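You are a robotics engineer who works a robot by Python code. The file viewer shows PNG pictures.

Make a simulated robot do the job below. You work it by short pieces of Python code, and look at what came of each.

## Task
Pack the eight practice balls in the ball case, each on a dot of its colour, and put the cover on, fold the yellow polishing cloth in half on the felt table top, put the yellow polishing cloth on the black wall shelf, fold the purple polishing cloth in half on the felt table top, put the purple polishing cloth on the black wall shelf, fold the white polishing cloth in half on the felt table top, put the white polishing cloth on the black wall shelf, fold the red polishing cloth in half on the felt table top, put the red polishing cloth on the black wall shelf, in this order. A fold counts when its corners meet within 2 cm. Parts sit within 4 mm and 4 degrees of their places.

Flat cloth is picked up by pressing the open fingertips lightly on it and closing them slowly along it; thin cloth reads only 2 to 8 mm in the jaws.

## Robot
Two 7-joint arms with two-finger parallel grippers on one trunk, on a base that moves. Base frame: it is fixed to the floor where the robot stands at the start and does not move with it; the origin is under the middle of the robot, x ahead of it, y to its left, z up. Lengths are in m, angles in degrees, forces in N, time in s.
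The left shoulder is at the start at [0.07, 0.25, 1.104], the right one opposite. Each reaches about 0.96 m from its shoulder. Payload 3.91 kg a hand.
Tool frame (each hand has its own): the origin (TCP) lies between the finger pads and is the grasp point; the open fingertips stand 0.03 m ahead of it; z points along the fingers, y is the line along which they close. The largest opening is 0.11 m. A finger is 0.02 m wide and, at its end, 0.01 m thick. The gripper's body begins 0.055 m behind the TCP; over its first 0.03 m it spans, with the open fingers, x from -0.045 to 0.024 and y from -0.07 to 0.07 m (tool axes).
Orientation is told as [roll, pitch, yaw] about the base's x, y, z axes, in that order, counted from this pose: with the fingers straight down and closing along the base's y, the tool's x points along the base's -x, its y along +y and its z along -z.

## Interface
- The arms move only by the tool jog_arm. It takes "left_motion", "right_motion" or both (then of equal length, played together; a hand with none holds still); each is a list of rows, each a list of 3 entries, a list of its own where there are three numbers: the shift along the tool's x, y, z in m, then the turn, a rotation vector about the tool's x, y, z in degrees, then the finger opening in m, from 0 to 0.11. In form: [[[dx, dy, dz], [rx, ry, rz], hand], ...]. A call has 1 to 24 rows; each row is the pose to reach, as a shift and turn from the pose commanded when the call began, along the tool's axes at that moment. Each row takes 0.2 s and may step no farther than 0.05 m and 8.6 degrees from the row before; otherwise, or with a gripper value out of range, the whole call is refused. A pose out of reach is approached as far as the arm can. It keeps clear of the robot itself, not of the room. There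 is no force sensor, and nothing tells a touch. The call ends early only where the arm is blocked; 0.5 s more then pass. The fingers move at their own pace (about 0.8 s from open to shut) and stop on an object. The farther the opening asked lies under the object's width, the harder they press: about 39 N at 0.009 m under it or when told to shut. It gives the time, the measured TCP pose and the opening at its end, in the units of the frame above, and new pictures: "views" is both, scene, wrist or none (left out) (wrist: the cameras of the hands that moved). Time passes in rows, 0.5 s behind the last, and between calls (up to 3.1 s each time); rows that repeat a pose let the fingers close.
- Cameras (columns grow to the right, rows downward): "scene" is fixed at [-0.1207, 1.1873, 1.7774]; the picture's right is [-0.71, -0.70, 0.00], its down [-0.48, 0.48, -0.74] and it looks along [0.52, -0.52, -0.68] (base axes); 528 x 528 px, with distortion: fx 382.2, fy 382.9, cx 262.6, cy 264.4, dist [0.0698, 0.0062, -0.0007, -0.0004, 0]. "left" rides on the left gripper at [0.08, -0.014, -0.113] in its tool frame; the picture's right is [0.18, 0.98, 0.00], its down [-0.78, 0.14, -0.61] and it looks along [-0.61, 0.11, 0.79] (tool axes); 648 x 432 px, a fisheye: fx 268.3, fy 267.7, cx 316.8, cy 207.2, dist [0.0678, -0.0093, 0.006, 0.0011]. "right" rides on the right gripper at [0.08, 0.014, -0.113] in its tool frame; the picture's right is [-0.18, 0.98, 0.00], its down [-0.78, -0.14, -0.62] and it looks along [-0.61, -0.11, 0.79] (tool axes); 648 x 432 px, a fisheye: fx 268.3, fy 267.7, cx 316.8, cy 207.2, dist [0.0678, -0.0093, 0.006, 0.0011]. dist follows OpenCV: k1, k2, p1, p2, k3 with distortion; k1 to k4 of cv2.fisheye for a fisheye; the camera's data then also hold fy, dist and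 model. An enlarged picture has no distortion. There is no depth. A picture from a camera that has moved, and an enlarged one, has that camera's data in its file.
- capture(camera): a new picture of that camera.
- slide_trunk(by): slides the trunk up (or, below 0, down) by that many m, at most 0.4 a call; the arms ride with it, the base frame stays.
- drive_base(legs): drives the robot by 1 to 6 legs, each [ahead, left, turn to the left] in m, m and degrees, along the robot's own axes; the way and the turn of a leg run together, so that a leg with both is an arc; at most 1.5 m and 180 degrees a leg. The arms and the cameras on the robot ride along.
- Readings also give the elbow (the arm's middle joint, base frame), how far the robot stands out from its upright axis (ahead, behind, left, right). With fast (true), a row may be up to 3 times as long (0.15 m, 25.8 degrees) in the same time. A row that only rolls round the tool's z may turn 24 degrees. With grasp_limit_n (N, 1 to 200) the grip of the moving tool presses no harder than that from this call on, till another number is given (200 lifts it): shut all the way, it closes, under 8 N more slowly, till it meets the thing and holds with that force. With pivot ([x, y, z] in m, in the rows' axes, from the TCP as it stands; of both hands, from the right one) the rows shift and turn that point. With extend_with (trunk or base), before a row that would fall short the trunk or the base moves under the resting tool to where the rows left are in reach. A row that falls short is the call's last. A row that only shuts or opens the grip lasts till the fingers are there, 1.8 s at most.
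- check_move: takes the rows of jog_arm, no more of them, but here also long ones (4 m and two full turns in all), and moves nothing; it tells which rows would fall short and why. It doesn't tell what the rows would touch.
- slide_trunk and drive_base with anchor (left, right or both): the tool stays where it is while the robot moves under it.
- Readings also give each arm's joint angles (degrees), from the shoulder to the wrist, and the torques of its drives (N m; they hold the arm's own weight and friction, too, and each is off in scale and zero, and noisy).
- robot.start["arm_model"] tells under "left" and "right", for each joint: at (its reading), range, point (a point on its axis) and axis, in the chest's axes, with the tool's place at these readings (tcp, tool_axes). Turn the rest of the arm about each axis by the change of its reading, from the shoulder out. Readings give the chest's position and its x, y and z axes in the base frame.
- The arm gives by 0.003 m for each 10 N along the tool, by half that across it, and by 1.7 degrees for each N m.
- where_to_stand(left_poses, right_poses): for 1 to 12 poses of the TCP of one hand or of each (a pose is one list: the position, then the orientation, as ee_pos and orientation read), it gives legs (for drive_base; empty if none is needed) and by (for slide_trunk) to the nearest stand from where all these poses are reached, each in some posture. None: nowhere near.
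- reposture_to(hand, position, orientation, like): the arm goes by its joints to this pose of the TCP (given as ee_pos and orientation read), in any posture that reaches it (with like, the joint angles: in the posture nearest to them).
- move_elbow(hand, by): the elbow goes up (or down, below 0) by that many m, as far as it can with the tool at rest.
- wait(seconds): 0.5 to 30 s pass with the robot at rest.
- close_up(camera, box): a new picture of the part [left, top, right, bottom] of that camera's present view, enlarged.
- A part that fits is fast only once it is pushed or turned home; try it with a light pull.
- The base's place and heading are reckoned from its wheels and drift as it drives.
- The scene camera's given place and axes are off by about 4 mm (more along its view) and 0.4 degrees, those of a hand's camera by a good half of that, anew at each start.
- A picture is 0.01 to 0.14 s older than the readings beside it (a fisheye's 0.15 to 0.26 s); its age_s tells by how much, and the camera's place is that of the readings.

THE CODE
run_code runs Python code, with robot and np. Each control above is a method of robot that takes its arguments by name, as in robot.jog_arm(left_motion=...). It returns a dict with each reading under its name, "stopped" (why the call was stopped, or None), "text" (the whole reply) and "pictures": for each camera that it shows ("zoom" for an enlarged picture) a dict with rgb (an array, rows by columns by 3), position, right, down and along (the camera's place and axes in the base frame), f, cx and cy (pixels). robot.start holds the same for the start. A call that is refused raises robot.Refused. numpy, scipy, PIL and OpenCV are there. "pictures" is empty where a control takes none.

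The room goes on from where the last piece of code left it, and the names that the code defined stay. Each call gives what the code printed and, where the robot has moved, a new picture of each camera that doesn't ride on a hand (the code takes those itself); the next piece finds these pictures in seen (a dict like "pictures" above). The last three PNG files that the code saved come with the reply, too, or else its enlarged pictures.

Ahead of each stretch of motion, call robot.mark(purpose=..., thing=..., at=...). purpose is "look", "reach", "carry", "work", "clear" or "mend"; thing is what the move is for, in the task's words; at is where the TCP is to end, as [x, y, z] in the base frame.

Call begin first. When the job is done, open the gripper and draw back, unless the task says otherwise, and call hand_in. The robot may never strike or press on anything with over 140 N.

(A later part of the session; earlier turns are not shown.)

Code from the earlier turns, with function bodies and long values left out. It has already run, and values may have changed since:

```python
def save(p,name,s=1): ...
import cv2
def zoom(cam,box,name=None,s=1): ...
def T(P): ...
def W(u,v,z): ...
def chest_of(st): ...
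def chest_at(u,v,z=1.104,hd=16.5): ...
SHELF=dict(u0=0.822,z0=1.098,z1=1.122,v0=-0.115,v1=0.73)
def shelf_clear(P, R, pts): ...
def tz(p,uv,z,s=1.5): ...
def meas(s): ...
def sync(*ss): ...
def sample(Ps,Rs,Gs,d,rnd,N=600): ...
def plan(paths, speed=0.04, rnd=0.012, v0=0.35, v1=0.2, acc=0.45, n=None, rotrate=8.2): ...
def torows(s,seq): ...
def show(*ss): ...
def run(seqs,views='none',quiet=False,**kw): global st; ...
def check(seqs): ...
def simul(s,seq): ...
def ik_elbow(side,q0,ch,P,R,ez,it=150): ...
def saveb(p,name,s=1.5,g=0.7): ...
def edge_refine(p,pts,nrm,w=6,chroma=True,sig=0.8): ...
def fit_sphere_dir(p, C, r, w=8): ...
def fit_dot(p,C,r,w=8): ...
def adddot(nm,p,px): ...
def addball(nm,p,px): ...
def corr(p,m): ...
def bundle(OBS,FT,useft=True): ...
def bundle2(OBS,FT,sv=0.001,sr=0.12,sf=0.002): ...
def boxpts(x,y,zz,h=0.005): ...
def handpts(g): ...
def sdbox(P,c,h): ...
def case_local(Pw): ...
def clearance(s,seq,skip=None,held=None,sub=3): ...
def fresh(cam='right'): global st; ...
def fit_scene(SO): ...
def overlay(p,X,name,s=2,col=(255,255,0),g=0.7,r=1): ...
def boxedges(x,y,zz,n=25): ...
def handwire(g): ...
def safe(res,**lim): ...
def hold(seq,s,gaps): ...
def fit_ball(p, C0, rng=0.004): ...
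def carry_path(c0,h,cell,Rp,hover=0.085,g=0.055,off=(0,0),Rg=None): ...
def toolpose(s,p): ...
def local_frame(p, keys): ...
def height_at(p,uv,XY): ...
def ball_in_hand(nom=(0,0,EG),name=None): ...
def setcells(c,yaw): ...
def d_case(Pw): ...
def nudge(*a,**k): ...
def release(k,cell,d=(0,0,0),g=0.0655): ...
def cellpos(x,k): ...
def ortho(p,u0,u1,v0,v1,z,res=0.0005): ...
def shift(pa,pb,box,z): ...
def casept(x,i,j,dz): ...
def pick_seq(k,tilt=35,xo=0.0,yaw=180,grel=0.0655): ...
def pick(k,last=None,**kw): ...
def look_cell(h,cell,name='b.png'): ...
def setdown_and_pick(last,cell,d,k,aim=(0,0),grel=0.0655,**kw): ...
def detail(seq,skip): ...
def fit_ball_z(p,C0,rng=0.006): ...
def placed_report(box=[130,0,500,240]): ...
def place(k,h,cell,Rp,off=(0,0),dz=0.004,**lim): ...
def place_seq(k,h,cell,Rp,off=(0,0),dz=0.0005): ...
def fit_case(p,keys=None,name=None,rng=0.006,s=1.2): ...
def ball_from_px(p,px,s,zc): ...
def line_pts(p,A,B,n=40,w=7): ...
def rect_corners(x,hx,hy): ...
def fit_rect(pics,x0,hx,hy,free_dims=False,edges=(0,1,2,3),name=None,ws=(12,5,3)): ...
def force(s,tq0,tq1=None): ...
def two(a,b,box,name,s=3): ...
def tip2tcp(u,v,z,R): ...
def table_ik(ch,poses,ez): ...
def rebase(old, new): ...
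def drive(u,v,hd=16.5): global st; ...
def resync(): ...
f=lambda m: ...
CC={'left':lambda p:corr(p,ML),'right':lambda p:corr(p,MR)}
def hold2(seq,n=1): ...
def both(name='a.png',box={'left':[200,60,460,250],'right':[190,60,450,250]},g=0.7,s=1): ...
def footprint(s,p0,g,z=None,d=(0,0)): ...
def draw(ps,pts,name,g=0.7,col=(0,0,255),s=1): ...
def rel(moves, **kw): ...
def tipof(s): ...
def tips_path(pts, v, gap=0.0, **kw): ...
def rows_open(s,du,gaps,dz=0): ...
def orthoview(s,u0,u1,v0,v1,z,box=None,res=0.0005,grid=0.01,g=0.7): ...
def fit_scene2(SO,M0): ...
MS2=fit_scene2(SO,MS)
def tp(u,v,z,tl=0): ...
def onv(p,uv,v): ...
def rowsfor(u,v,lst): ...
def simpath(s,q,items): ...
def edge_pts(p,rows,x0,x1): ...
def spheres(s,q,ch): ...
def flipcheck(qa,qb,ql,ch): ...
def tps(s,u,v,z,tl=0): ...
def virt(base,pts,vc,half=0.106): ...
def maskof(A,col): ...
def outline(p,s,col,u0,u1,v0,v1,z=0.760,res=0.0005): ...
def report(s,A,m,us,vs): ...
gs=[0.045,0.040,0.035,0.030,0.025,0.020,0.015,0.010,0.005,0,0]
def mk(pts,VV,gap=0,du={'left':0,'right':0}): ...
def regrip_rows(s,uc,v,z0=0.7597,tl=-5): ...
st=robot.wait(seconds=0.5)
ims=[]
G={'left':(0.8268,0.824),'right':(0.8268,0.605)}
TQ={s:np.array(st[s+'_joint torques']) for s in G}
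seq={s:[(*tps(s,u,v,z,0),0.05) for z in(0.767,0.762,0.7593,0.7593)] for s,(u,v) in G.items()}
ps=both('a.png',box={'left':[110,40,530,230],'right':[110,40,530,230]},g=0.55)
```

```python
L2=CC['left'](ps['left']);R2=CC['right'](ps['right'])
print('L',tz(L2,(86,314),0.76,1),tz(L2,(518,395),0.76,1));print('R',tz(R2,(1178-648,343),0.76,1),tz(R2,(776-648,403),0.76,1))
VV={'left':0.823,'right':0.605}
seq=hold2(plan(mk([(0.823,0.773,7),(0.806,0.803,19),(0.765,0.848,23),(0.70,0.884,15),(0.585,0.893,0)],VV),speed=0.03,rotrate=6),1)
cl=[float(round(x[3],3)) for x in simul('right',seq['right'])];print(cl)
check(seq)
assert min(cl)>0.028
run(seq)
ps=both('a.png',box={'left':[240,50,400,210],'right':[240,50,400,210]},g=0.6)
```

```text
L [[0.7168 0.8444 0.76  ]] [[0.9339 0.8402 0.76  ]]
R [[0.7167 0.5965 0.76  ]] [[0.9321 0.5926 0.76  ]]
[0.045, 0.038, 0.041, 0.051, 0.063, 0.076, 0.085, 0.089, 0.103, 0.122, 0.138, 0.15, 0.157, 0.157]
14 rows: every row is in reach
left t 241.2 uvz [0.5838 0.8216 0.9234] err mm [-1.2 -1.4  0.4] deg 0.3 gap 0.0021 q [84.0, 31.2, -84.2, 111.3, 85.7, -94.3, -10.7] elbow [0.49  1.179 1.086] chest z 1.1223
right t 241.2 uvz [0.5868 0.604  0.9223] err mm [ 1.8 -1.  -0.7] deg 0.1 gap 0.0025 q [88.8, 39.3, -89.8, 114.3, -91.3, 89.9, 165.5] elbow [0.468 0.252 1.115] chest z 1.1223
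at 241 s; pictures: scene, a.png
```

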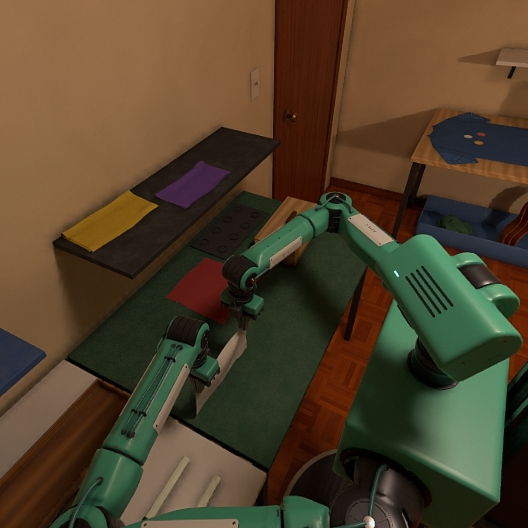

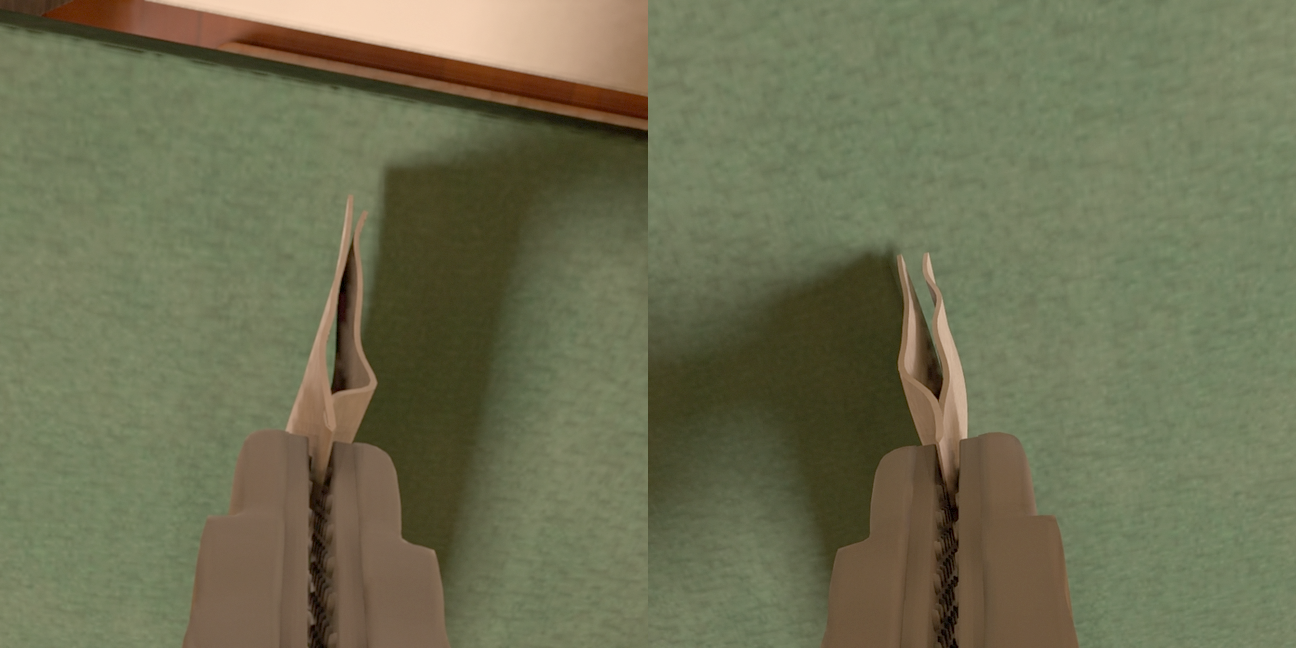

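```python
lay=[(0.61,0.877,0),(0.643,0.866,0),(0.68,0.845,0),(0.711,0.812,-1),(0.729,0.78,-3),(0.735,0.7655,-4)]
seq=hold2(plan(mk(lay,VV),speed=0.024),1)
cl=[float(round(x[3],3)) for x in simul('right',seq['right']+[(*tps('right',0.735,0.605,0.7955,-4),0)])];print(cl);assert min(cl)>0.028
run(seq)
robot.mark(purpose='clear',thing='white polishing cloth',at=list(W(0.737,0.823,0.825)))
m=[((0,0,0),0.008),((0,0,0),0.016),((0,0,0.002),0.0205),((0,0,0.014),0.0205),((0,0,0.028),0.0205),((0,0,0.030),0.0205),((0,0,0.030),0.0205)]
rel({'left':m,'right':m})
ps=both('a.png',box={'left':[140,60,400,233],'right':[235,60,495,233]},g=0.65)
```

```text
[0.15, 0.131, 0.111, 0.091, 0.074, 0.061, 0.053, 0.05, 0.053, 0.058, 0.061, 0.061, 0.036]
left t 245.4 uvz [0.7386 0.8243 0.7946] err mm [ 1.5  1.3 -0.8] deg 0.1 gap 0.002 q [76.4, 20.0, -88.2, 73.6, 81.5, -85.8, -36.6] elbow [0.512 1.107 1.035] chest z 1.122
right t 245.4 uvz [0.7383 0.6049 0.7964] err mm [ 1.2 -0.1  1. ] deg 0.0 gap 0.0025 q [79.9, 26.4, -93.8, 77.3, -94.1, 82.2, 141.7] elbow [0.508 0.327 1.058] chest z 1.122
left t 248.6 uvz [0.7367 0.8231 0.8256] err mm [-0.4  0.1  0.2] deg 0.3 gap 0.021 q [78.3, 20.7, -86.7, 75.4, 82.8, -88.7, -35.7] elbow [0.515 1.113 1.043] chest z 1.1224
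right t 248.6 uvz [0.7372 0.6061 0.8244] err mm [ 0.1  1.1 -1. ] deg 0.33 gap 0.0201 q [81.9, 27.0, -92.8, 78.8, -92.6, 84.7, 142.3] elbow [0.51  0.325 1.071] chest z 1.1224
at 249 s; pictures: scene, a.png
```

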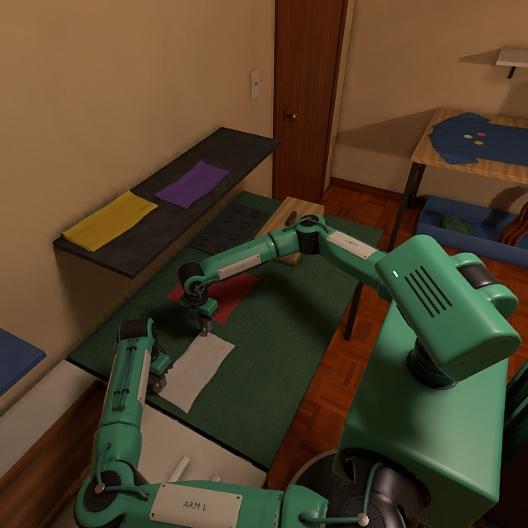

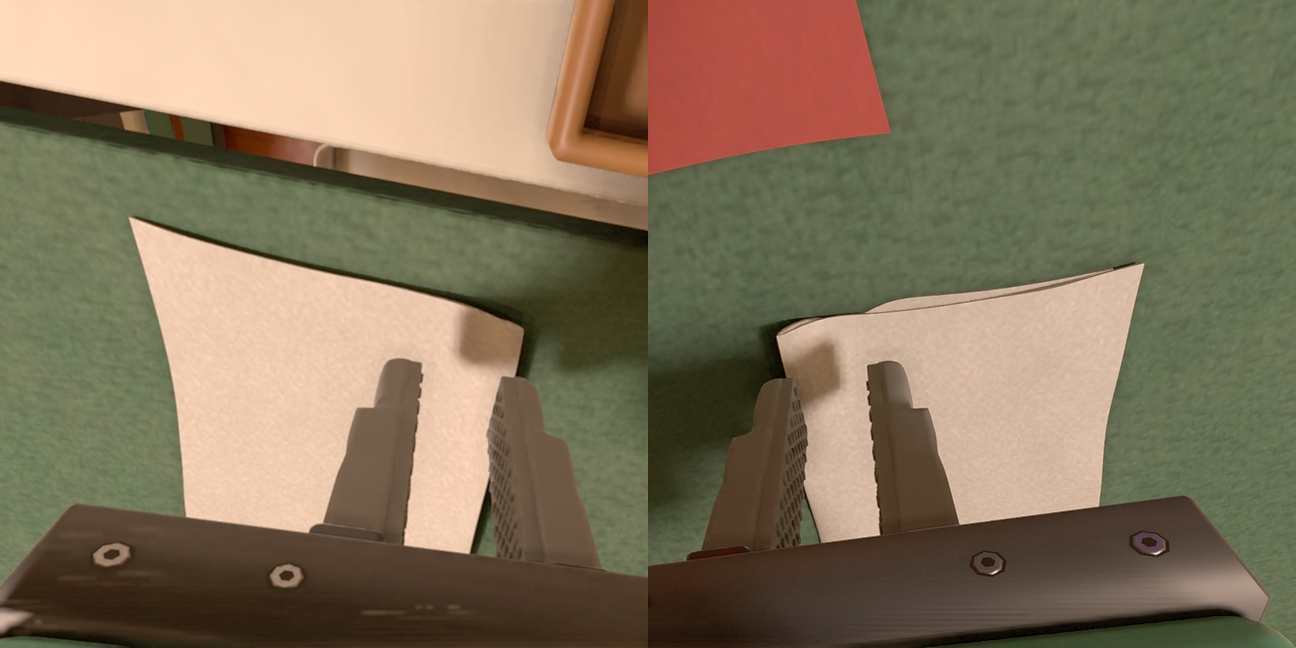

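```python
L2=CC['left'](ps['left']);R2=CC['right'](ps['right'])
print('L corner',tz(L2,(129,217),0.762,1),'crease',tz(L2,(524,328),0.768,1),tz(L2,(517,376),0.768,1))
print('R corner',tz(R2,(1144-648,264),0.762,1),'bottom',tz(R2,(1113-648,269),0.76,1),'crease',tz(R2,(777-648,335),0.768,1),tz(R2,(787-648,378),0.768,1))
a=zoom('left',[175,80,265,170]);b=zoom('right',[375,95,465,185]);c=zoom('left',[280,90,370,180]);d=zoom('right',[275,90,365,180])
saveb({'rgb':np.vstack([np.hstack([a['rgb'],b['rgb']]),np.hstack([c['rgb'],d['rgb']])])},'a.png',1,0.7)
pS=zoom('scene',[150,375,205,425]);saveb(pS,'b.png',2,0.7)
```

```text
L corner [[0.6272 0.8442 0.762 ]] crease [[0.7519 0.837  0.768 ]] [[0.7537 0.8205 0.768 ]]
R corner [[0.6297 0.5969 0.762 ]] bottom [[0.6387 0.5972 0.76  ]] crease [[0.7505 0.593  0.768 ]] [[0.7509 0.6084 0.768 ]]
at 249 s; pictures: a.png, b.png
```

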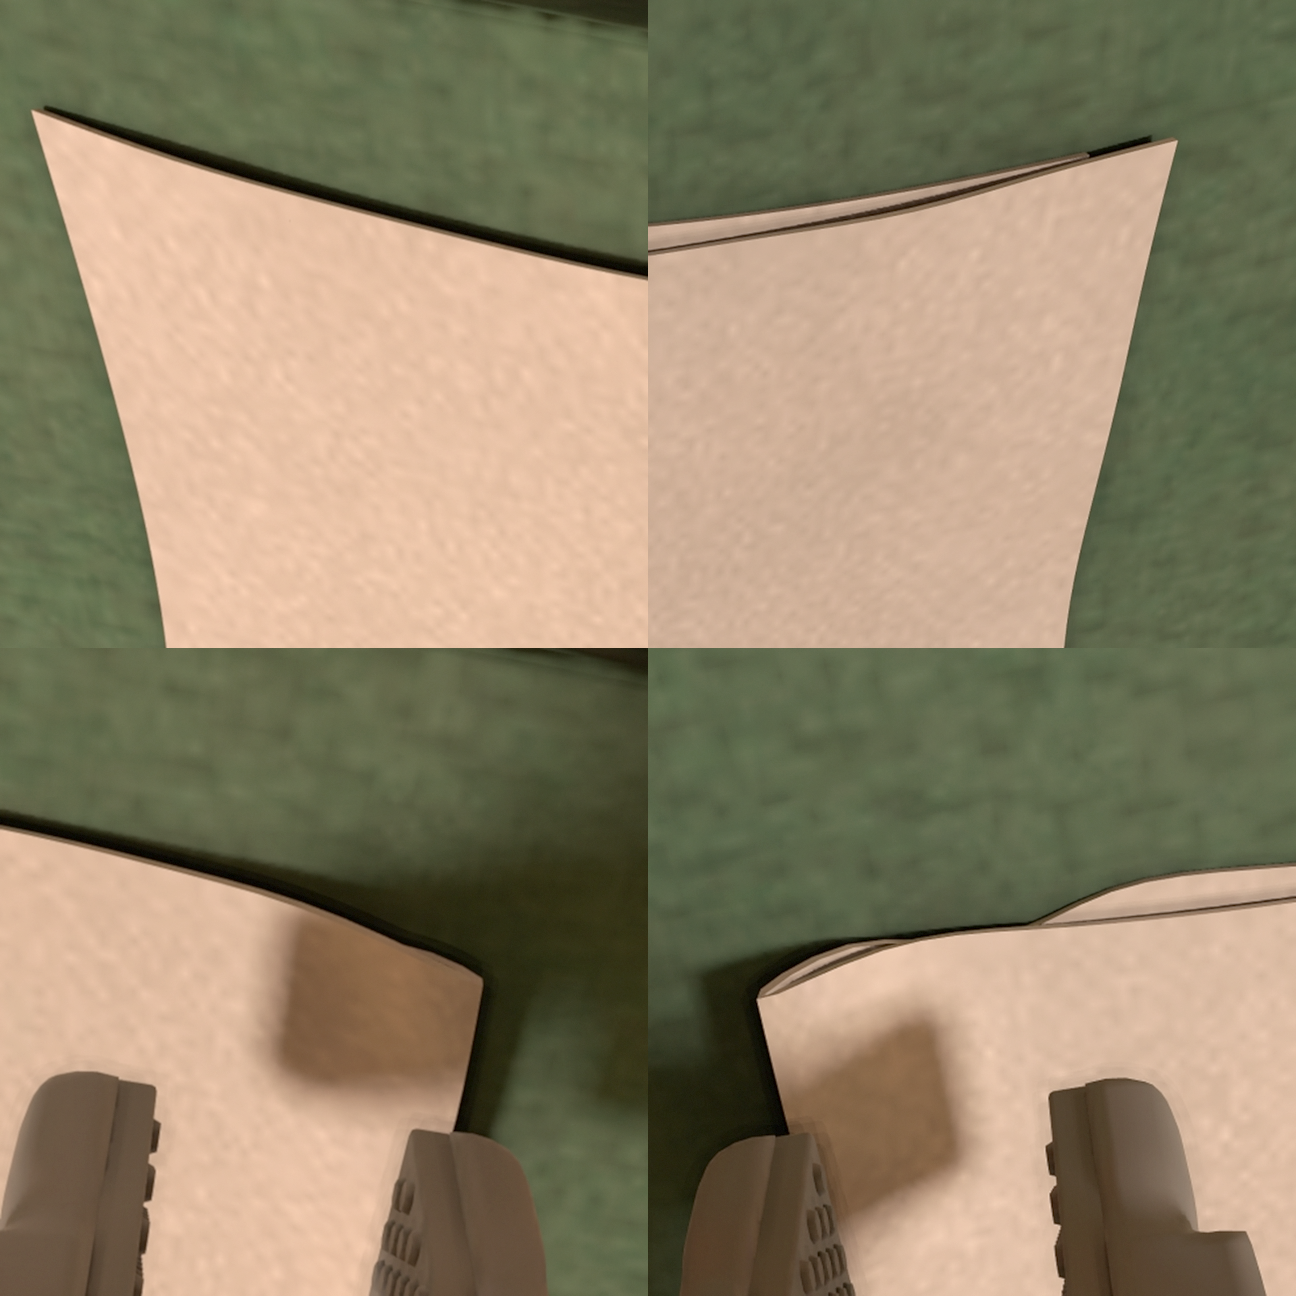

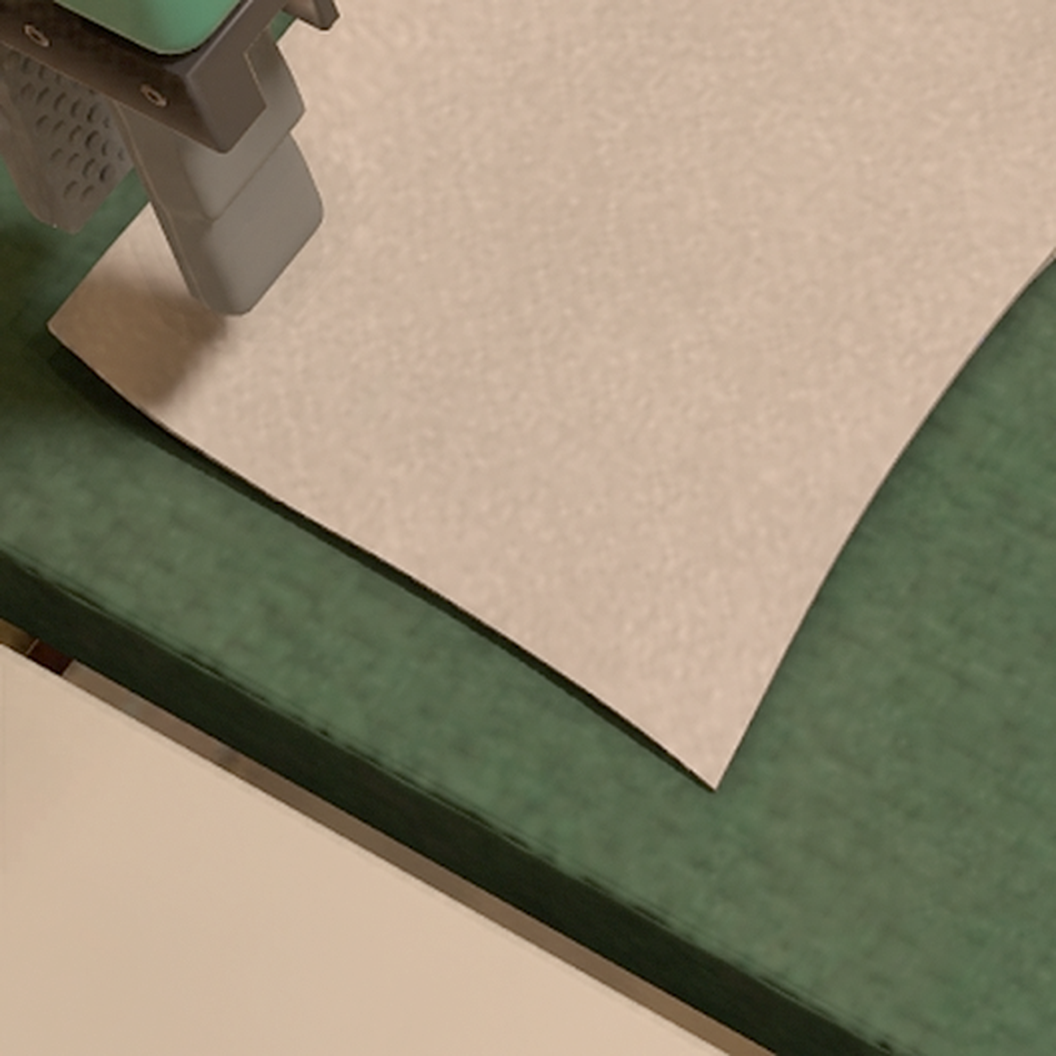

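```python
pS=zoom('scene',[165,325,255,420]);saveb(pS,'b.png',2,0.7)
A=ortho(corr(pS,MS2),0.60,0.68,0.57,0.86,0.761,0.00025);saveb({'rgb':A},'a.png',1,0.7)
A=orthoview('left',0.60,0.68,0.70,0.86,0.761,box=[150,80,300,260],res=0.00025);save({'rgb':A},'c.png',1.5)
```

```text
at 249 s; pictures: b.png, a.png, c.png
```

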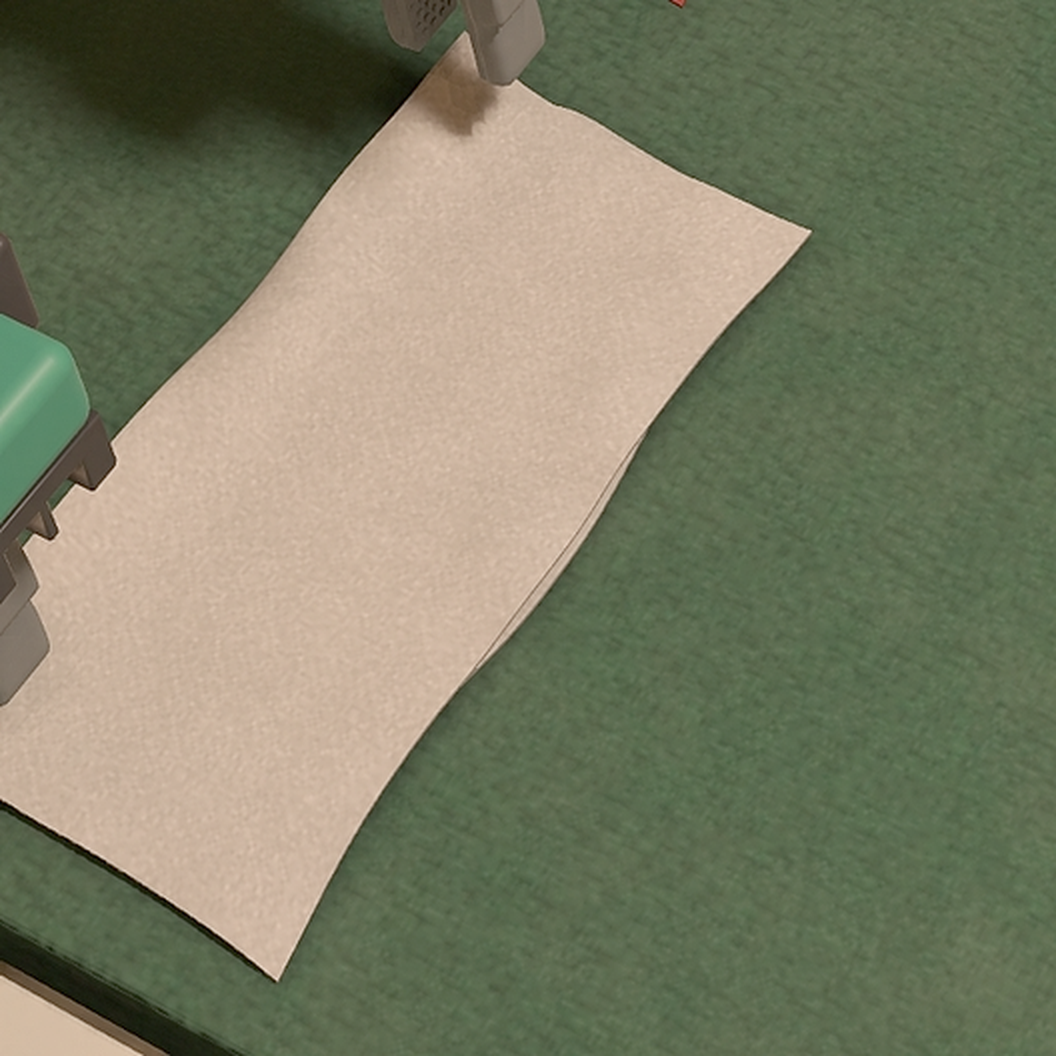

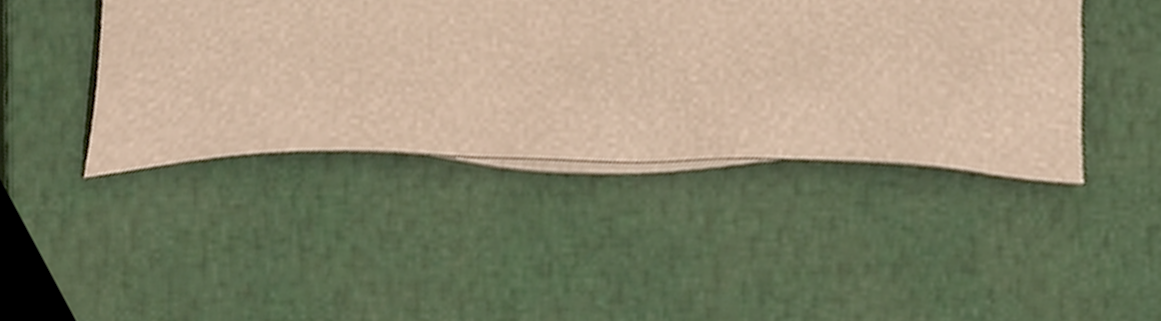

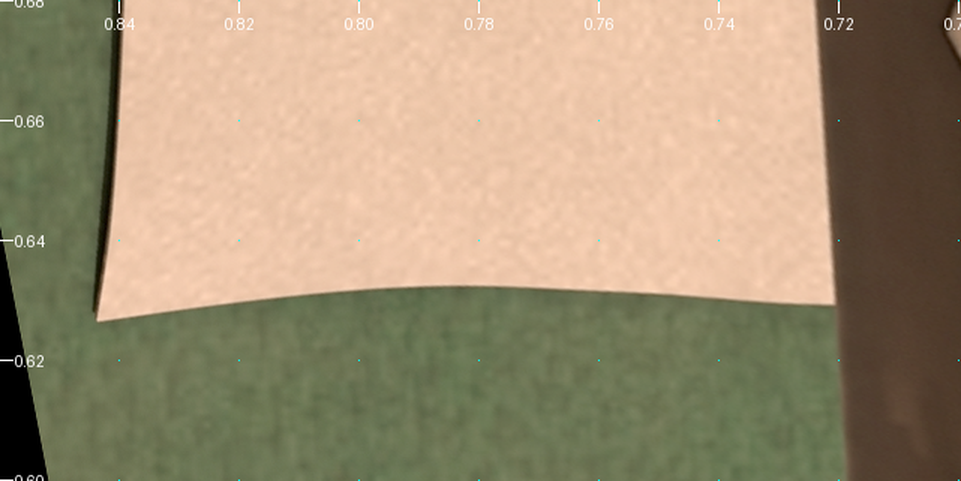

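```python
robot.mark(purpose='reach',thing='white polishing cloth',at=list(W(0.738,0.822,0.79)))
seq={'left':regrip_rows('left',0.7523,0.822,z0=0.7599),'right':regrip_rows('right',0.7503,0.607,z0=0.7599)}
run(seq)
pz=both('b.png',box={'left':[260,100,370,210],'right':[265,100,375,210]},g=0.65)
c1=chest_of(st)
for ch,pp in[(c1,[(0.66,0.895,8,0.7145),(0.66,0.895,8,0.76),(0.66,0.895,8,0.795)]),(chest_at(0.165,0.53,1.444),[(0.755,1.21,8,0.59),(0.82,1.20,8,0.59),(0.937,1.127,7,0.59)])]:
  for u,z,tl,vc in pp:
    for s,sg in(('left',1),('right',-1)):
        P,R=tps(s,u,vc+sg*0.108,z,tl);q,e,pts=ik_elbow(s,st[s+'_joint angles'],ch,P,R,ch[0][2]-0.03);print(s,q.round(0).astype(int),round(e,3),T(pts[3])[0].round(2),round(shelf_clear(P,R,pts),3),end=' | ')
    print()
```

```text
left t 251.8 uvz [0.7375 0.8218 0.7916] err mm [-1.4 -0.2  1.5] deg 0.22 gap 0.0027 q [76.3, 19.3, -88.5, 72.2, 82.3, -86.1, -37.3] elbow [0.513 1.103 1.029] chest z 1.1204
right t 251.8 uvz [0.7358 0.6067 0.7919] err mm [-1.1 -0.3  1.8] deg 0.41 gap 0.0026 q [79.3, 25.6, -93.6, 75.8, -93.5, 83.1, 141.0] elbow [0.505 0.339 1.051] chest z 1.1204
left [ 85  29 -85 103  79 -91 -18] 0.0 [0.5  1.17 1.09] 0.122 | right [  85   36  -84  106 -101   91  159] 0.0 [0.48 0.27 1.09] 0.103 | 
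left [ 84  36 -84 105  79 -91 -21] 0.0 [0.48 1.21 1.09] 0.147 | right [  85   30  -85  103 -101   91  162] 0.0 [0.5  0.31 1.09] 0.103 | 
left [ 84  40 -84 106  79 -90 -25] 0.0 [0.46 1.23 1.09] 0.172 | right [  85   25  -85  101 -102   92  165] 0.0 [0.52 0.34 1.09] 0.103 | 
left [ 84  41 -85 106  79 -89 -25] 0.0 [0.55 1.02 1.41] 0.175 | right [  85   24  -86   99 -102   90  164] 0.0 [0.6  0.13 1.41] 0.175 | 
left [ 84  36 -86  92  79 -86 -33] 0.0 [0.57 1.   1.41] 0.159 | right [  85   21  -87   85 -102   87  155] 0.0 [0.61 0.16 1.41] 0.159 | 
left [ 86  21 -99  59  87 -74 -51] 0.0 [0.61 0.91 1.41] 0.078 | right [  86    7 -101   50  -91   74  134] 0.0 [0.63 0.25 1.41] 0.078 |
at 252 s; pictures: scene, b.png
```

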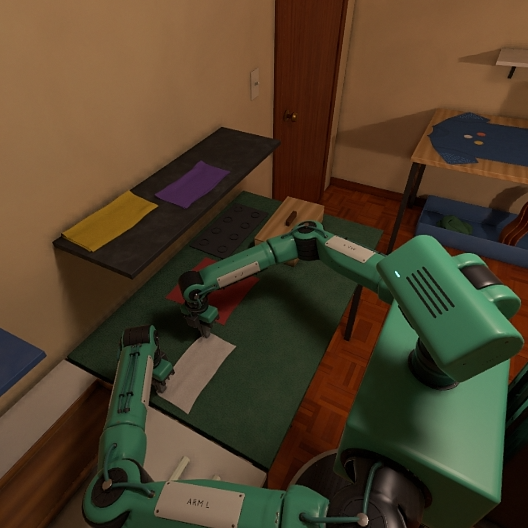

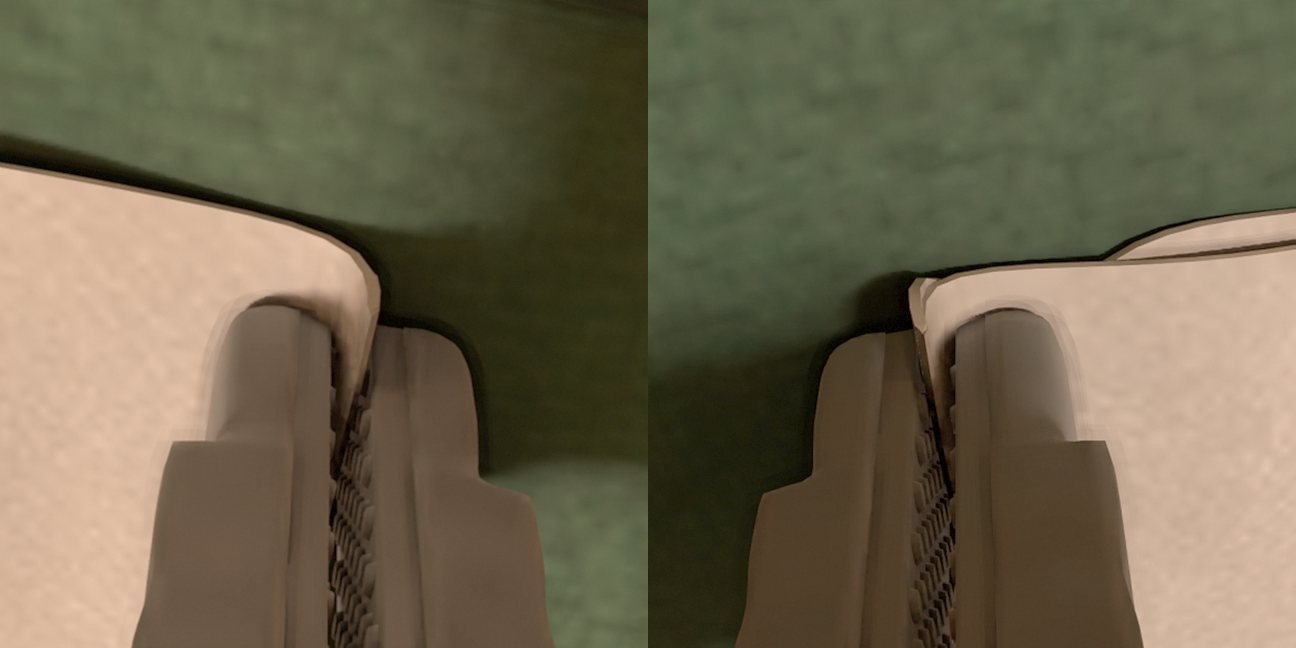

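```python
robot.mark(purpose='carry',thing='white polishing cloth',at=list(W(0.93,0.704,1.157)))
VV={'left':0.822,'right':0.607}
paths={s:[(*tps(s,u,v+dv,z,tl),0) for u,dv,z,tl in[(0.727,0,0.795,-1),(0.69,0,0.848,5),(0.657,0.015,0.888,8),(0.648,0.05,0.905,8)]] for s,v in VV.items()}
seq=plan(paths,speed=0.032)
cl=[float(round(x[3],3)) for x in simul('right',seq['right'])];print(cl);assert min(cl)>0.03
check(seq);run(seq)
st=robot.slide_trunk(by=0.305);print(st['stopped'])
drive(0.165,0.53)
show('left','right')
ps=both('a.png',box={'left':[100,0,560,300],'right':[80,0,540,300]},g=0.6)
```

```text
[0.056, 0.051, 0.062, 0.082, 0.105, 0.108, 0.108, 0.108]
8 rows: every row is in reach
left t 253.9 uvz [0.6458 0.8723 0.9359] err mm [2.  0.3 1.2] deg 0.2 gap 0.0027 q [85.9, 36.9, -84.1, 107.9, 80.1, -91.5, -20.0] elbow [0.473 1.213 1.098] chest z 1.1217
right t 253.9 uvz [0.6445 0.6567 0.9331] err mm [ 0.7 -0.3 -1.6] deg 0.22 gap 0.0026 q [90.7, 30.5, -90.3, 105.7, -97.5, 87.9, 165.8] elbow [0.499 0.304 1.123] chest z 1.1217
None
None [[0.169  0.5307 0.    ]] 16.9
left t 260.9 uvz [0.7422 0.6649 1.2397] err mm [-0.1 -0.8  0.3] deg 0.05 gap 0.0027 q [85.8, 36.9, -84.3, 108.0, 80.0, -91.4, -19.8] elbow [0.57  1.003 1.405] chest z 1.4282
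right t 260.9 uvz [0.7408 0.4495 1.2385] err mm [ 0.6 -0.3 -0.7] deg 0.07 gap 0.0026 q [90.7, 30.5, -90.7, 105.8, -97.4, 87.6, 165.9] elbow [0.598 0.096 1.431] chest z 1.4282
at 261 s; pictures: scene, a.png
```

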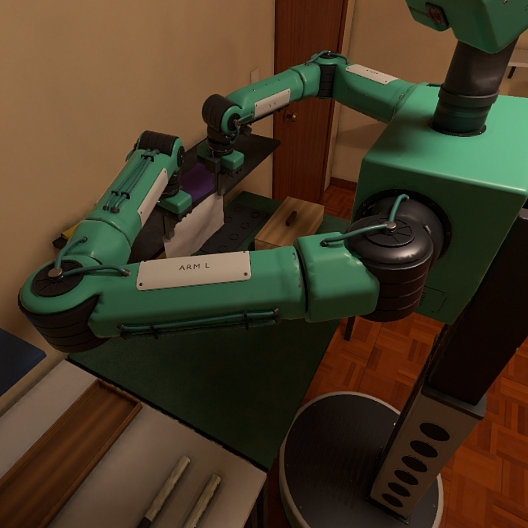

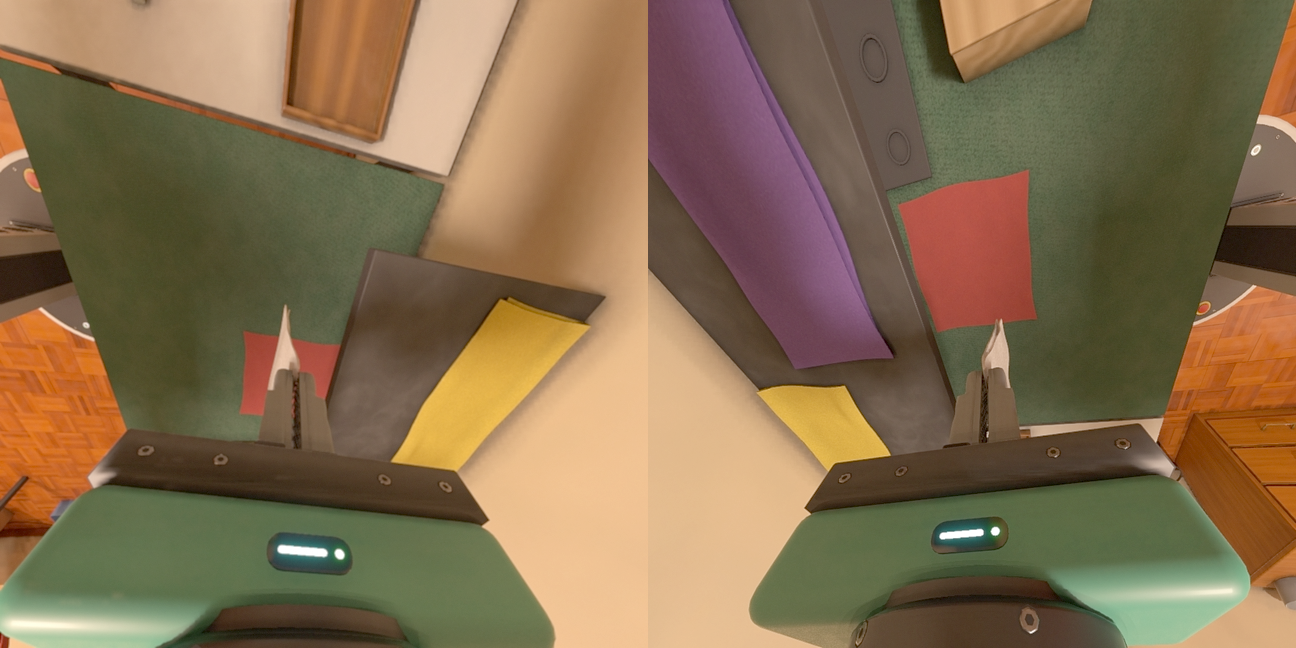

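```python
L2=CC['left'](ps['left']);R2=CC['right'](ps['right'])
print('shelf FL',tz(L2,(376,251),1.119,1),'BL',tz(L2,(605,298),1.119,1),'front',tz(L2,(333,390),1.119,1),tz(R2,(810-648,0),1.119,1),tz(R2,(925-648,330),1.119,1))
print('yellow L',tz(L2,(499,300),1.121,1),tz(L2,(508,297),1.12,1),tz(L2,(423,405),1.121,1),tz(L2,(393,460),1.121,1))
print('yellow R',tz(R2,(845-648,386),1.121,1),tz(R2,(889-648,455),1.121,1))
print('purple',tz(R2,(892-648,358),1.121,1),tz(R2,(795-648,367),1.128,1))
print('red',[tz(R2,(b[0]-648,b[1]),0.76,1)[0] for b in[(1029,170),(898,205),(1036,319),(938,332)]])
```

```text
shelf FL [[0.8146 0.7464 1.119 ]] BL [[1.0825 0.7515 1.119 ]] front [[0.8168 0.6122 1.119 ]] [[0.8212 0.2529 1.119 ]] [[0.8191 0.435  1.119 ]]
yellow L [[0.9559 0.7309 1.121 ]] [[0.9648 0.7347 1.12  ]] [[0.9446 0.6025 1.121 ]] [[0.9524 0.496  1.121 ]]
yellow R [[0.9472 0.4872 1.121 ]] [[0.9462 0.6141 1.121 ]]
purple [[0.8671 0.4588 1.121 ]] [[0.9902 0.4525 1.128 ]]
red [array([0.7057, 0.2976, 0.76  ]), array([0.9575, 0.2956, 0.76  ]), array([0.7074, 0.5466, 0.76  ]), array([0.9551, 0.5441, 0.76  ])]
at 261 s; pictures: none, as the robot has not moved
```

```python
VV={'left':0.706,'right':0.4907}
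paths={s:[(*tps(s,u,v+dv,z,tl),0) for u,dv,z,tl in[(0.79,-0.008,1.207,8),(0.84,0,1.197,7),(0.885,0,1.172,6),(0.918,0,1.143,5),(0.9345,0,1.1265,5)]] for s,v in VV.items()}
seq=hold2(plan(paths,speed=0.025),1)
check(seq);run(seq)
ps=both('a.png',box={'left':[120,50,420,250],'right':[215,50,515,250]},g=0.65)
```

```text
12 rows: every row is in reach
left t 264.7 uvz [0.9325 0.7052 1.1578] err mm [ 0.6 -0.8  1.4] deg 0.14 gap 0.0028 q [81.0, 23.1, -85.2, 62.5, 78.7, -83.2, -51.0] elbow [0.61  0.922 1.372] chest z 1.4275
right t 264.7 uvz [0.932  0.4911 1.1547] err mm [ 0.1  0.4 -1.7] deg 0.1 gap 0.0026 q [83.9, 8.8, -91.4, 53.8, -97.4, 80.9, 136.2] elbow [0.638 0.243 1.387] chest z 1.4275
at 265 s; pictures: scene, a.png
```

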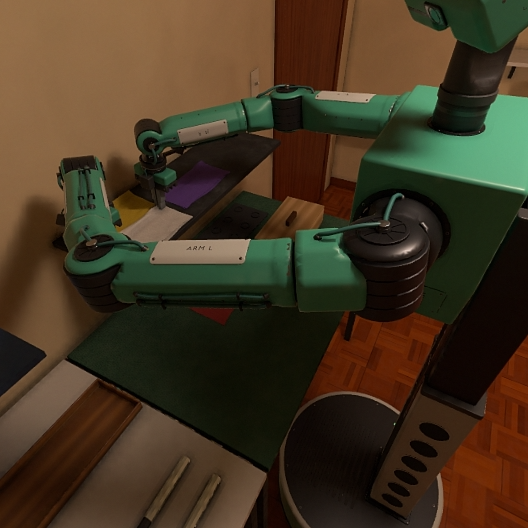

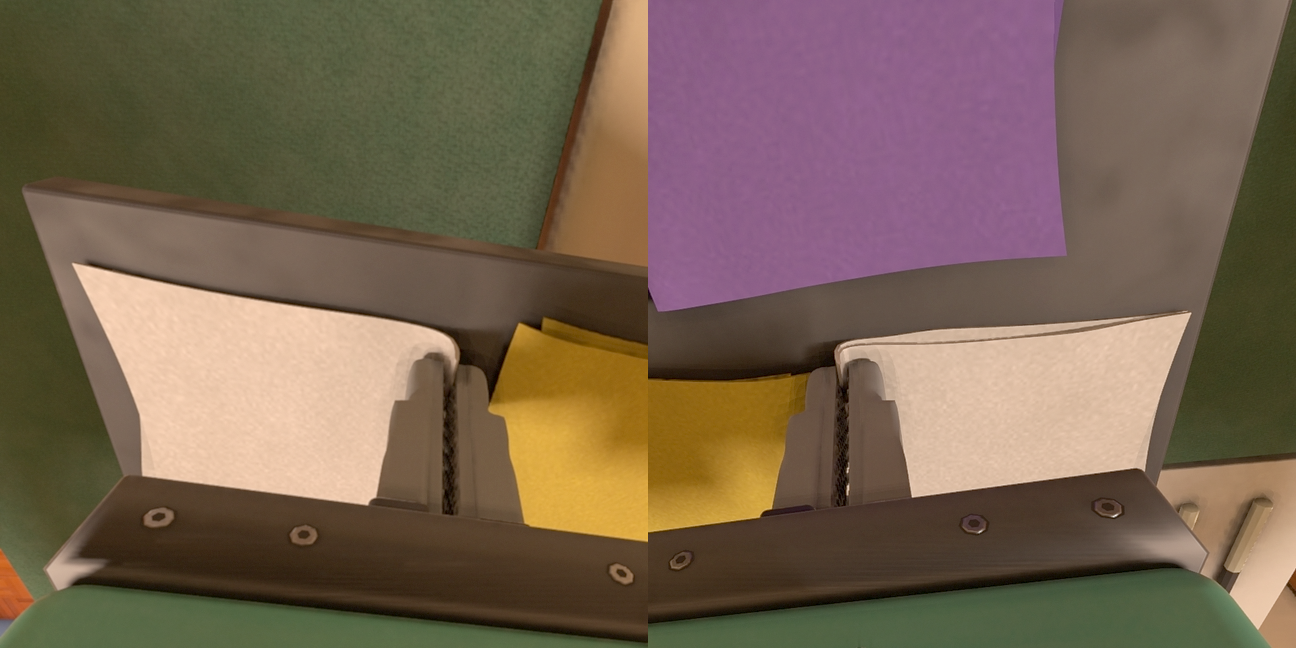

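```python
robot.mark(purpose='clear',thing='white polishing cloth',at=list(W(0.90,0.706,1.21)))
seq={s:[(*tps(s,u,v,z,5),g) for u,z,g in[(0.9345,1.1275,0.007),(0.934,1.129,0.012),(0.934,1.134,0.017),(0.933,1.146,0.022),(0.926,1.165,0.03),(0.912,1.18,0.036),(0.908,1.183,0.04),(0.908,1.183,0.04)]] for s,v in VV.items()}
run(seq)
ps=both('a.png',box={'left':[160,50,420,223],'right':[215,50,475,223]},g=0.65)
a=zoom('left',[185,95,275,185]);b=zoom('right',[365,100,455,190])
saveb({'rgb':np.hstack([a['rgb'],b['rgb']])},'b.png',1,0.7)
```

```text
left t 266.8 uvz [0.9045 0.7046 1.2147] err mm [-0.9 -1.4  1.8] deg 0.33 gap 0.0396 q [85.1, 27.1, -84.5, 71.8, 81.0, -87.8, -46.0] elbow [0.598 0.948 1.401] chest z 1.4272
right t 266.8 uvz [0.9049 0.489  1.2105] err mm [-0.5 -1.7 -2.4] deg 0.14 gap 0.0397 q [87.9, 13.1, -89.9, 64.3, -95.9, 85.4, 141.8] elbow [0.636 0.212 1.412] chest z 1.4272
at 267 s; pictures: scene, a.png, b.png
```

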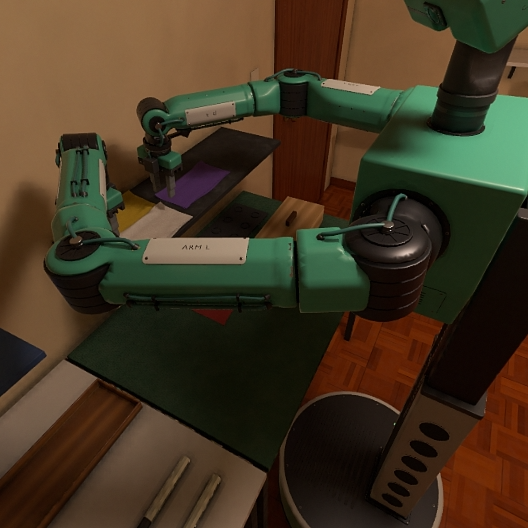

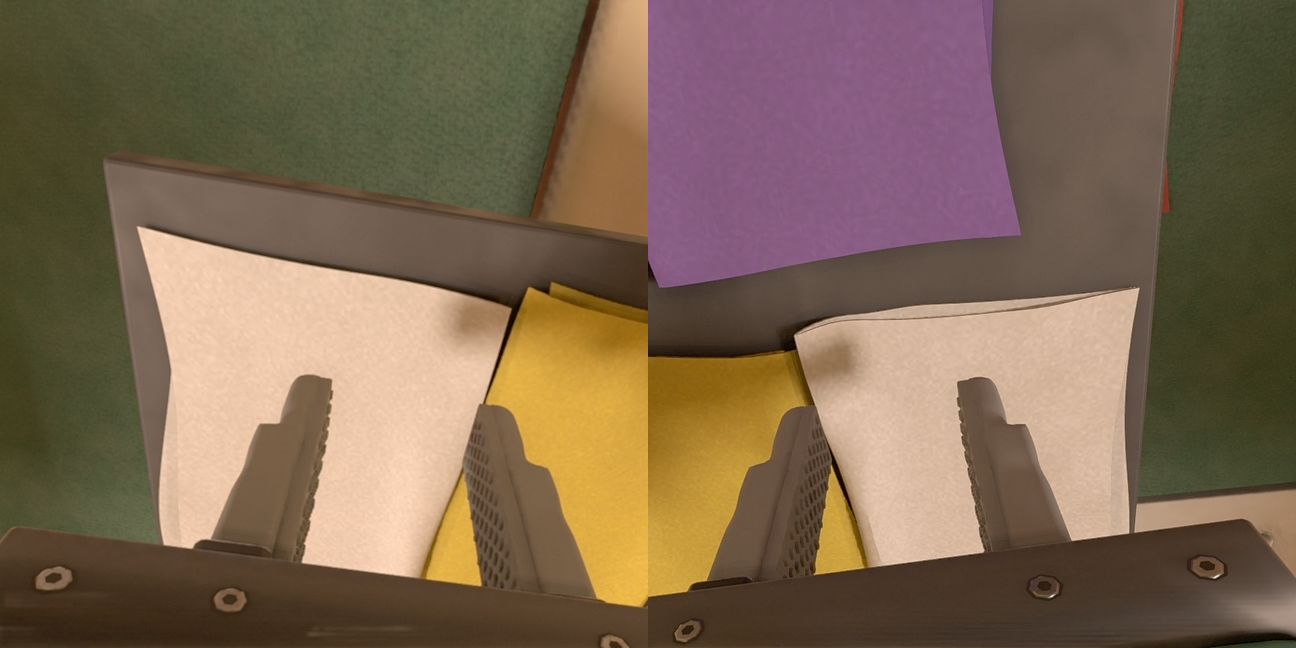

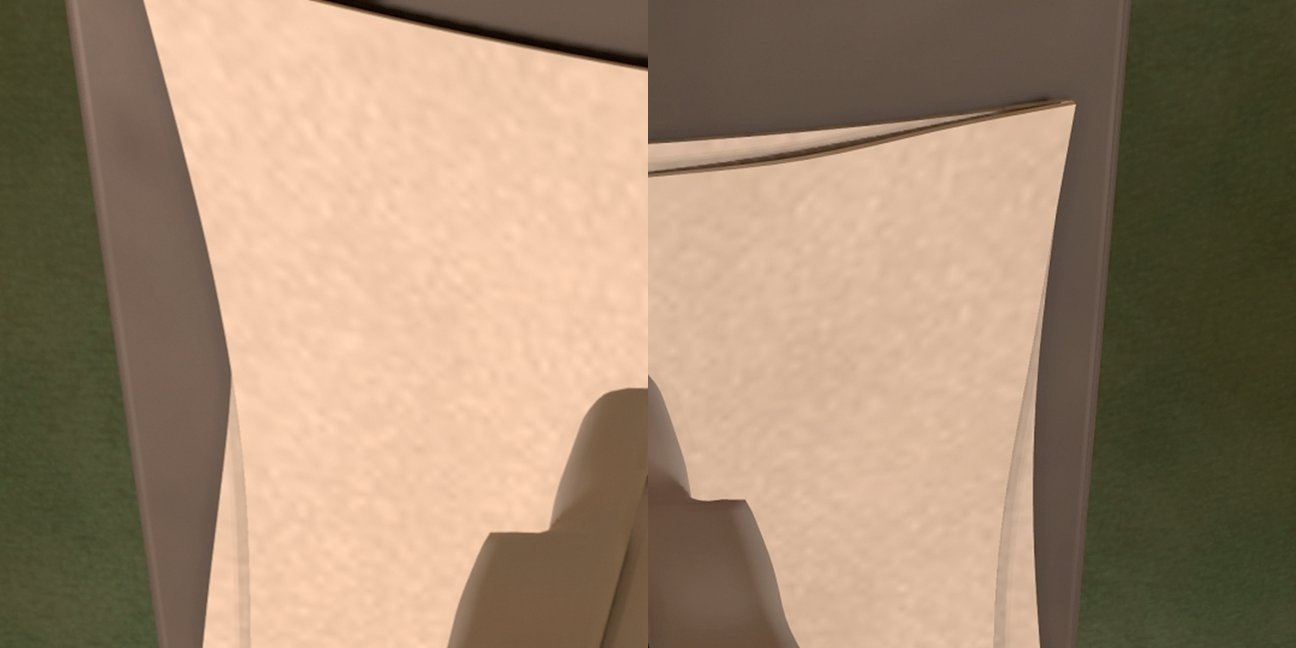

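```python
robot.mark(purpose='reach',thing='red polishing cloth',at=list(W(0.831,0.526,0.79)))
seq=plan(mk([(0.745,1.18,8)],{'left':0.617,'right':0.397},gap=0.05),speed=0.045)
check(seq);run(seq)
drive(0.075,0.44)
st=robot.slide_trunk(by=-0.305);print(st['stopped'])
st=robot.wait(seconds=0.5);resync()
show('left','right')
ps=both('a.png',box={'left':[200,30,600,260],'right':[40,30,440,260]},g=0.6)
```

```text
6 rows: every row is in reach
left t 269.3 uvz [0.7385 0.6177 1.2123] err mm [-2.3  0.7  2.6] deg 0.37 gap 0.0498 q [83.9, 30.5, -86.1, 105.8, 77.4, -90.3, -15.6] elbow [0.587 0.969 1.392] chest z 1.4267
right t 269.3 uvz [0.7408 0.3951 1.2103] err mm [-0.  -1.9  0.6] deg 0.25 gap 0.0498 q [88.3, 37.8, -92.0, 108.6, -100.2, 84.9, 161.9] elbow [0.572 0.054 1.415] chest z 1.4267
None [[0.073 0.439 0.   ]] 16.3
None
left t 276.8 uvz [0.643  0.5262 0.9083] err mm [0.1 0.1 0.1] deg 0.04 gap 0.0498 q [83.7, 30.6, -86.0, 105.9, 76.8, -90.1, -15.6] elbow [0.497 0.875 1.085] chest z 1.1246
right t 276.8 uvz [0.6456 0.3039 0.9039] err mm [-0.1  0.4  0.3] deg 0.06 gap 0.0498 q [88.0, 37.8, -92.0, 108.4, -100.4, 84.8, 161.7] elbow [ 0.472 -0.037  1.112] chest z 1.1246
at 277 s; pictures: scene, a.png
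```

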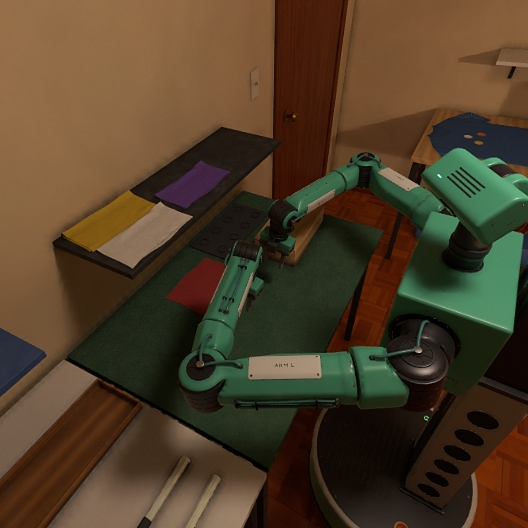

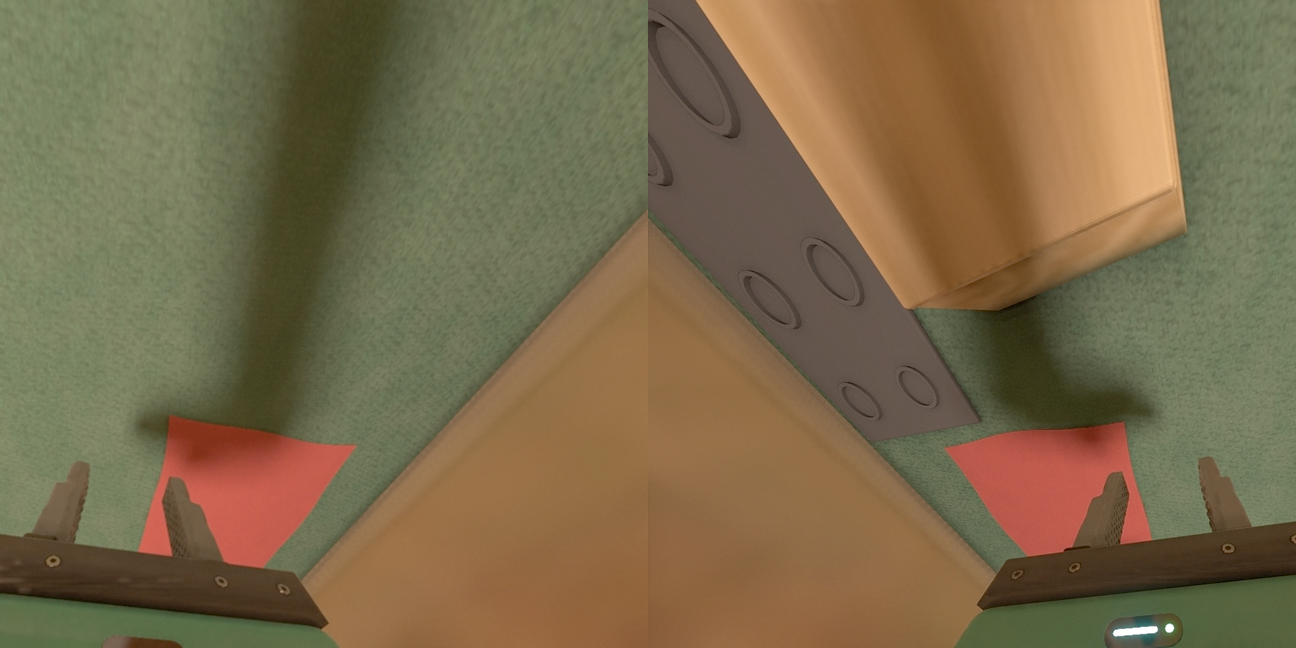

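```python
L2=CC['left'](ps['left']);R2=CC['right'](ps['right'])
a=[tz(L2,b,0.76,1)[0] for b in[(168,416),(357,446),(275,433)]];print(a)
b=[tz(R2,(x-648,y),0.76,1)[0] for x,y in[(1125,422),(945,449),(1025,430)]];print(b)
print('case foot',tz(R2,(1187-648,232),0.759,1),tz(R2,(1000-648,310),0.759,1),'top',tz(R2,(1175-648,188),0.84,1),tz(R2,(905-648,307),0.84,1))
VV={'left':float(a[2][1]-0.018),'right':float(b[2][1]+0.017)};uc=float((a[0][0]+a[1][0]+b[0][0]+b[1][0])/4);print(VV,uc)
SHELF['u0']=0.816
seq=hold2(plan(mk([(0.72,0.815,9),(0.787,0.785,6),(uc,0.774,1)],VV,gap=0.05),speed=0.035),1)
cl=[[float(round(x[3],3)) for x in simul(s,seq[s])] for s in seq];print(cl);assert np.min(cl)>0.028
check(seq)
```

```text
[array([0.7045, 0.5422, 0.76  ]), array([0.9621, 0.5402, 0.76  ]), array([0.8373, 0.5412, 0.76  ])]
[array([0.7057, 0.295 , 0.76  ]), array([0.9563, 0.2942, 0.76  ]), array([0.8278, 0.2868, 0.76  ])]
case foot [[0.6241 0.175  0.759 ]] [[0.7909 0.1851 0.759 ]] top [[0.6249 0.1765 0.84  ]] [[0.7977 0.1839 0.84  ]]
{'left': 0.5231541856485621, 'right': 0.30383657764795496} 0.8321434674038188
[[0.118, 0.098, 0.081, 0.06, 0.043, 0.034, 0.034, 0.036, 0.036], [0.116, 0.097, 0.081, 0.06, 0.043, 0.034, 0.034, 0.036, 0.036]]
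9 rows: every row is in reach
at 277 s; pictures: scene
```

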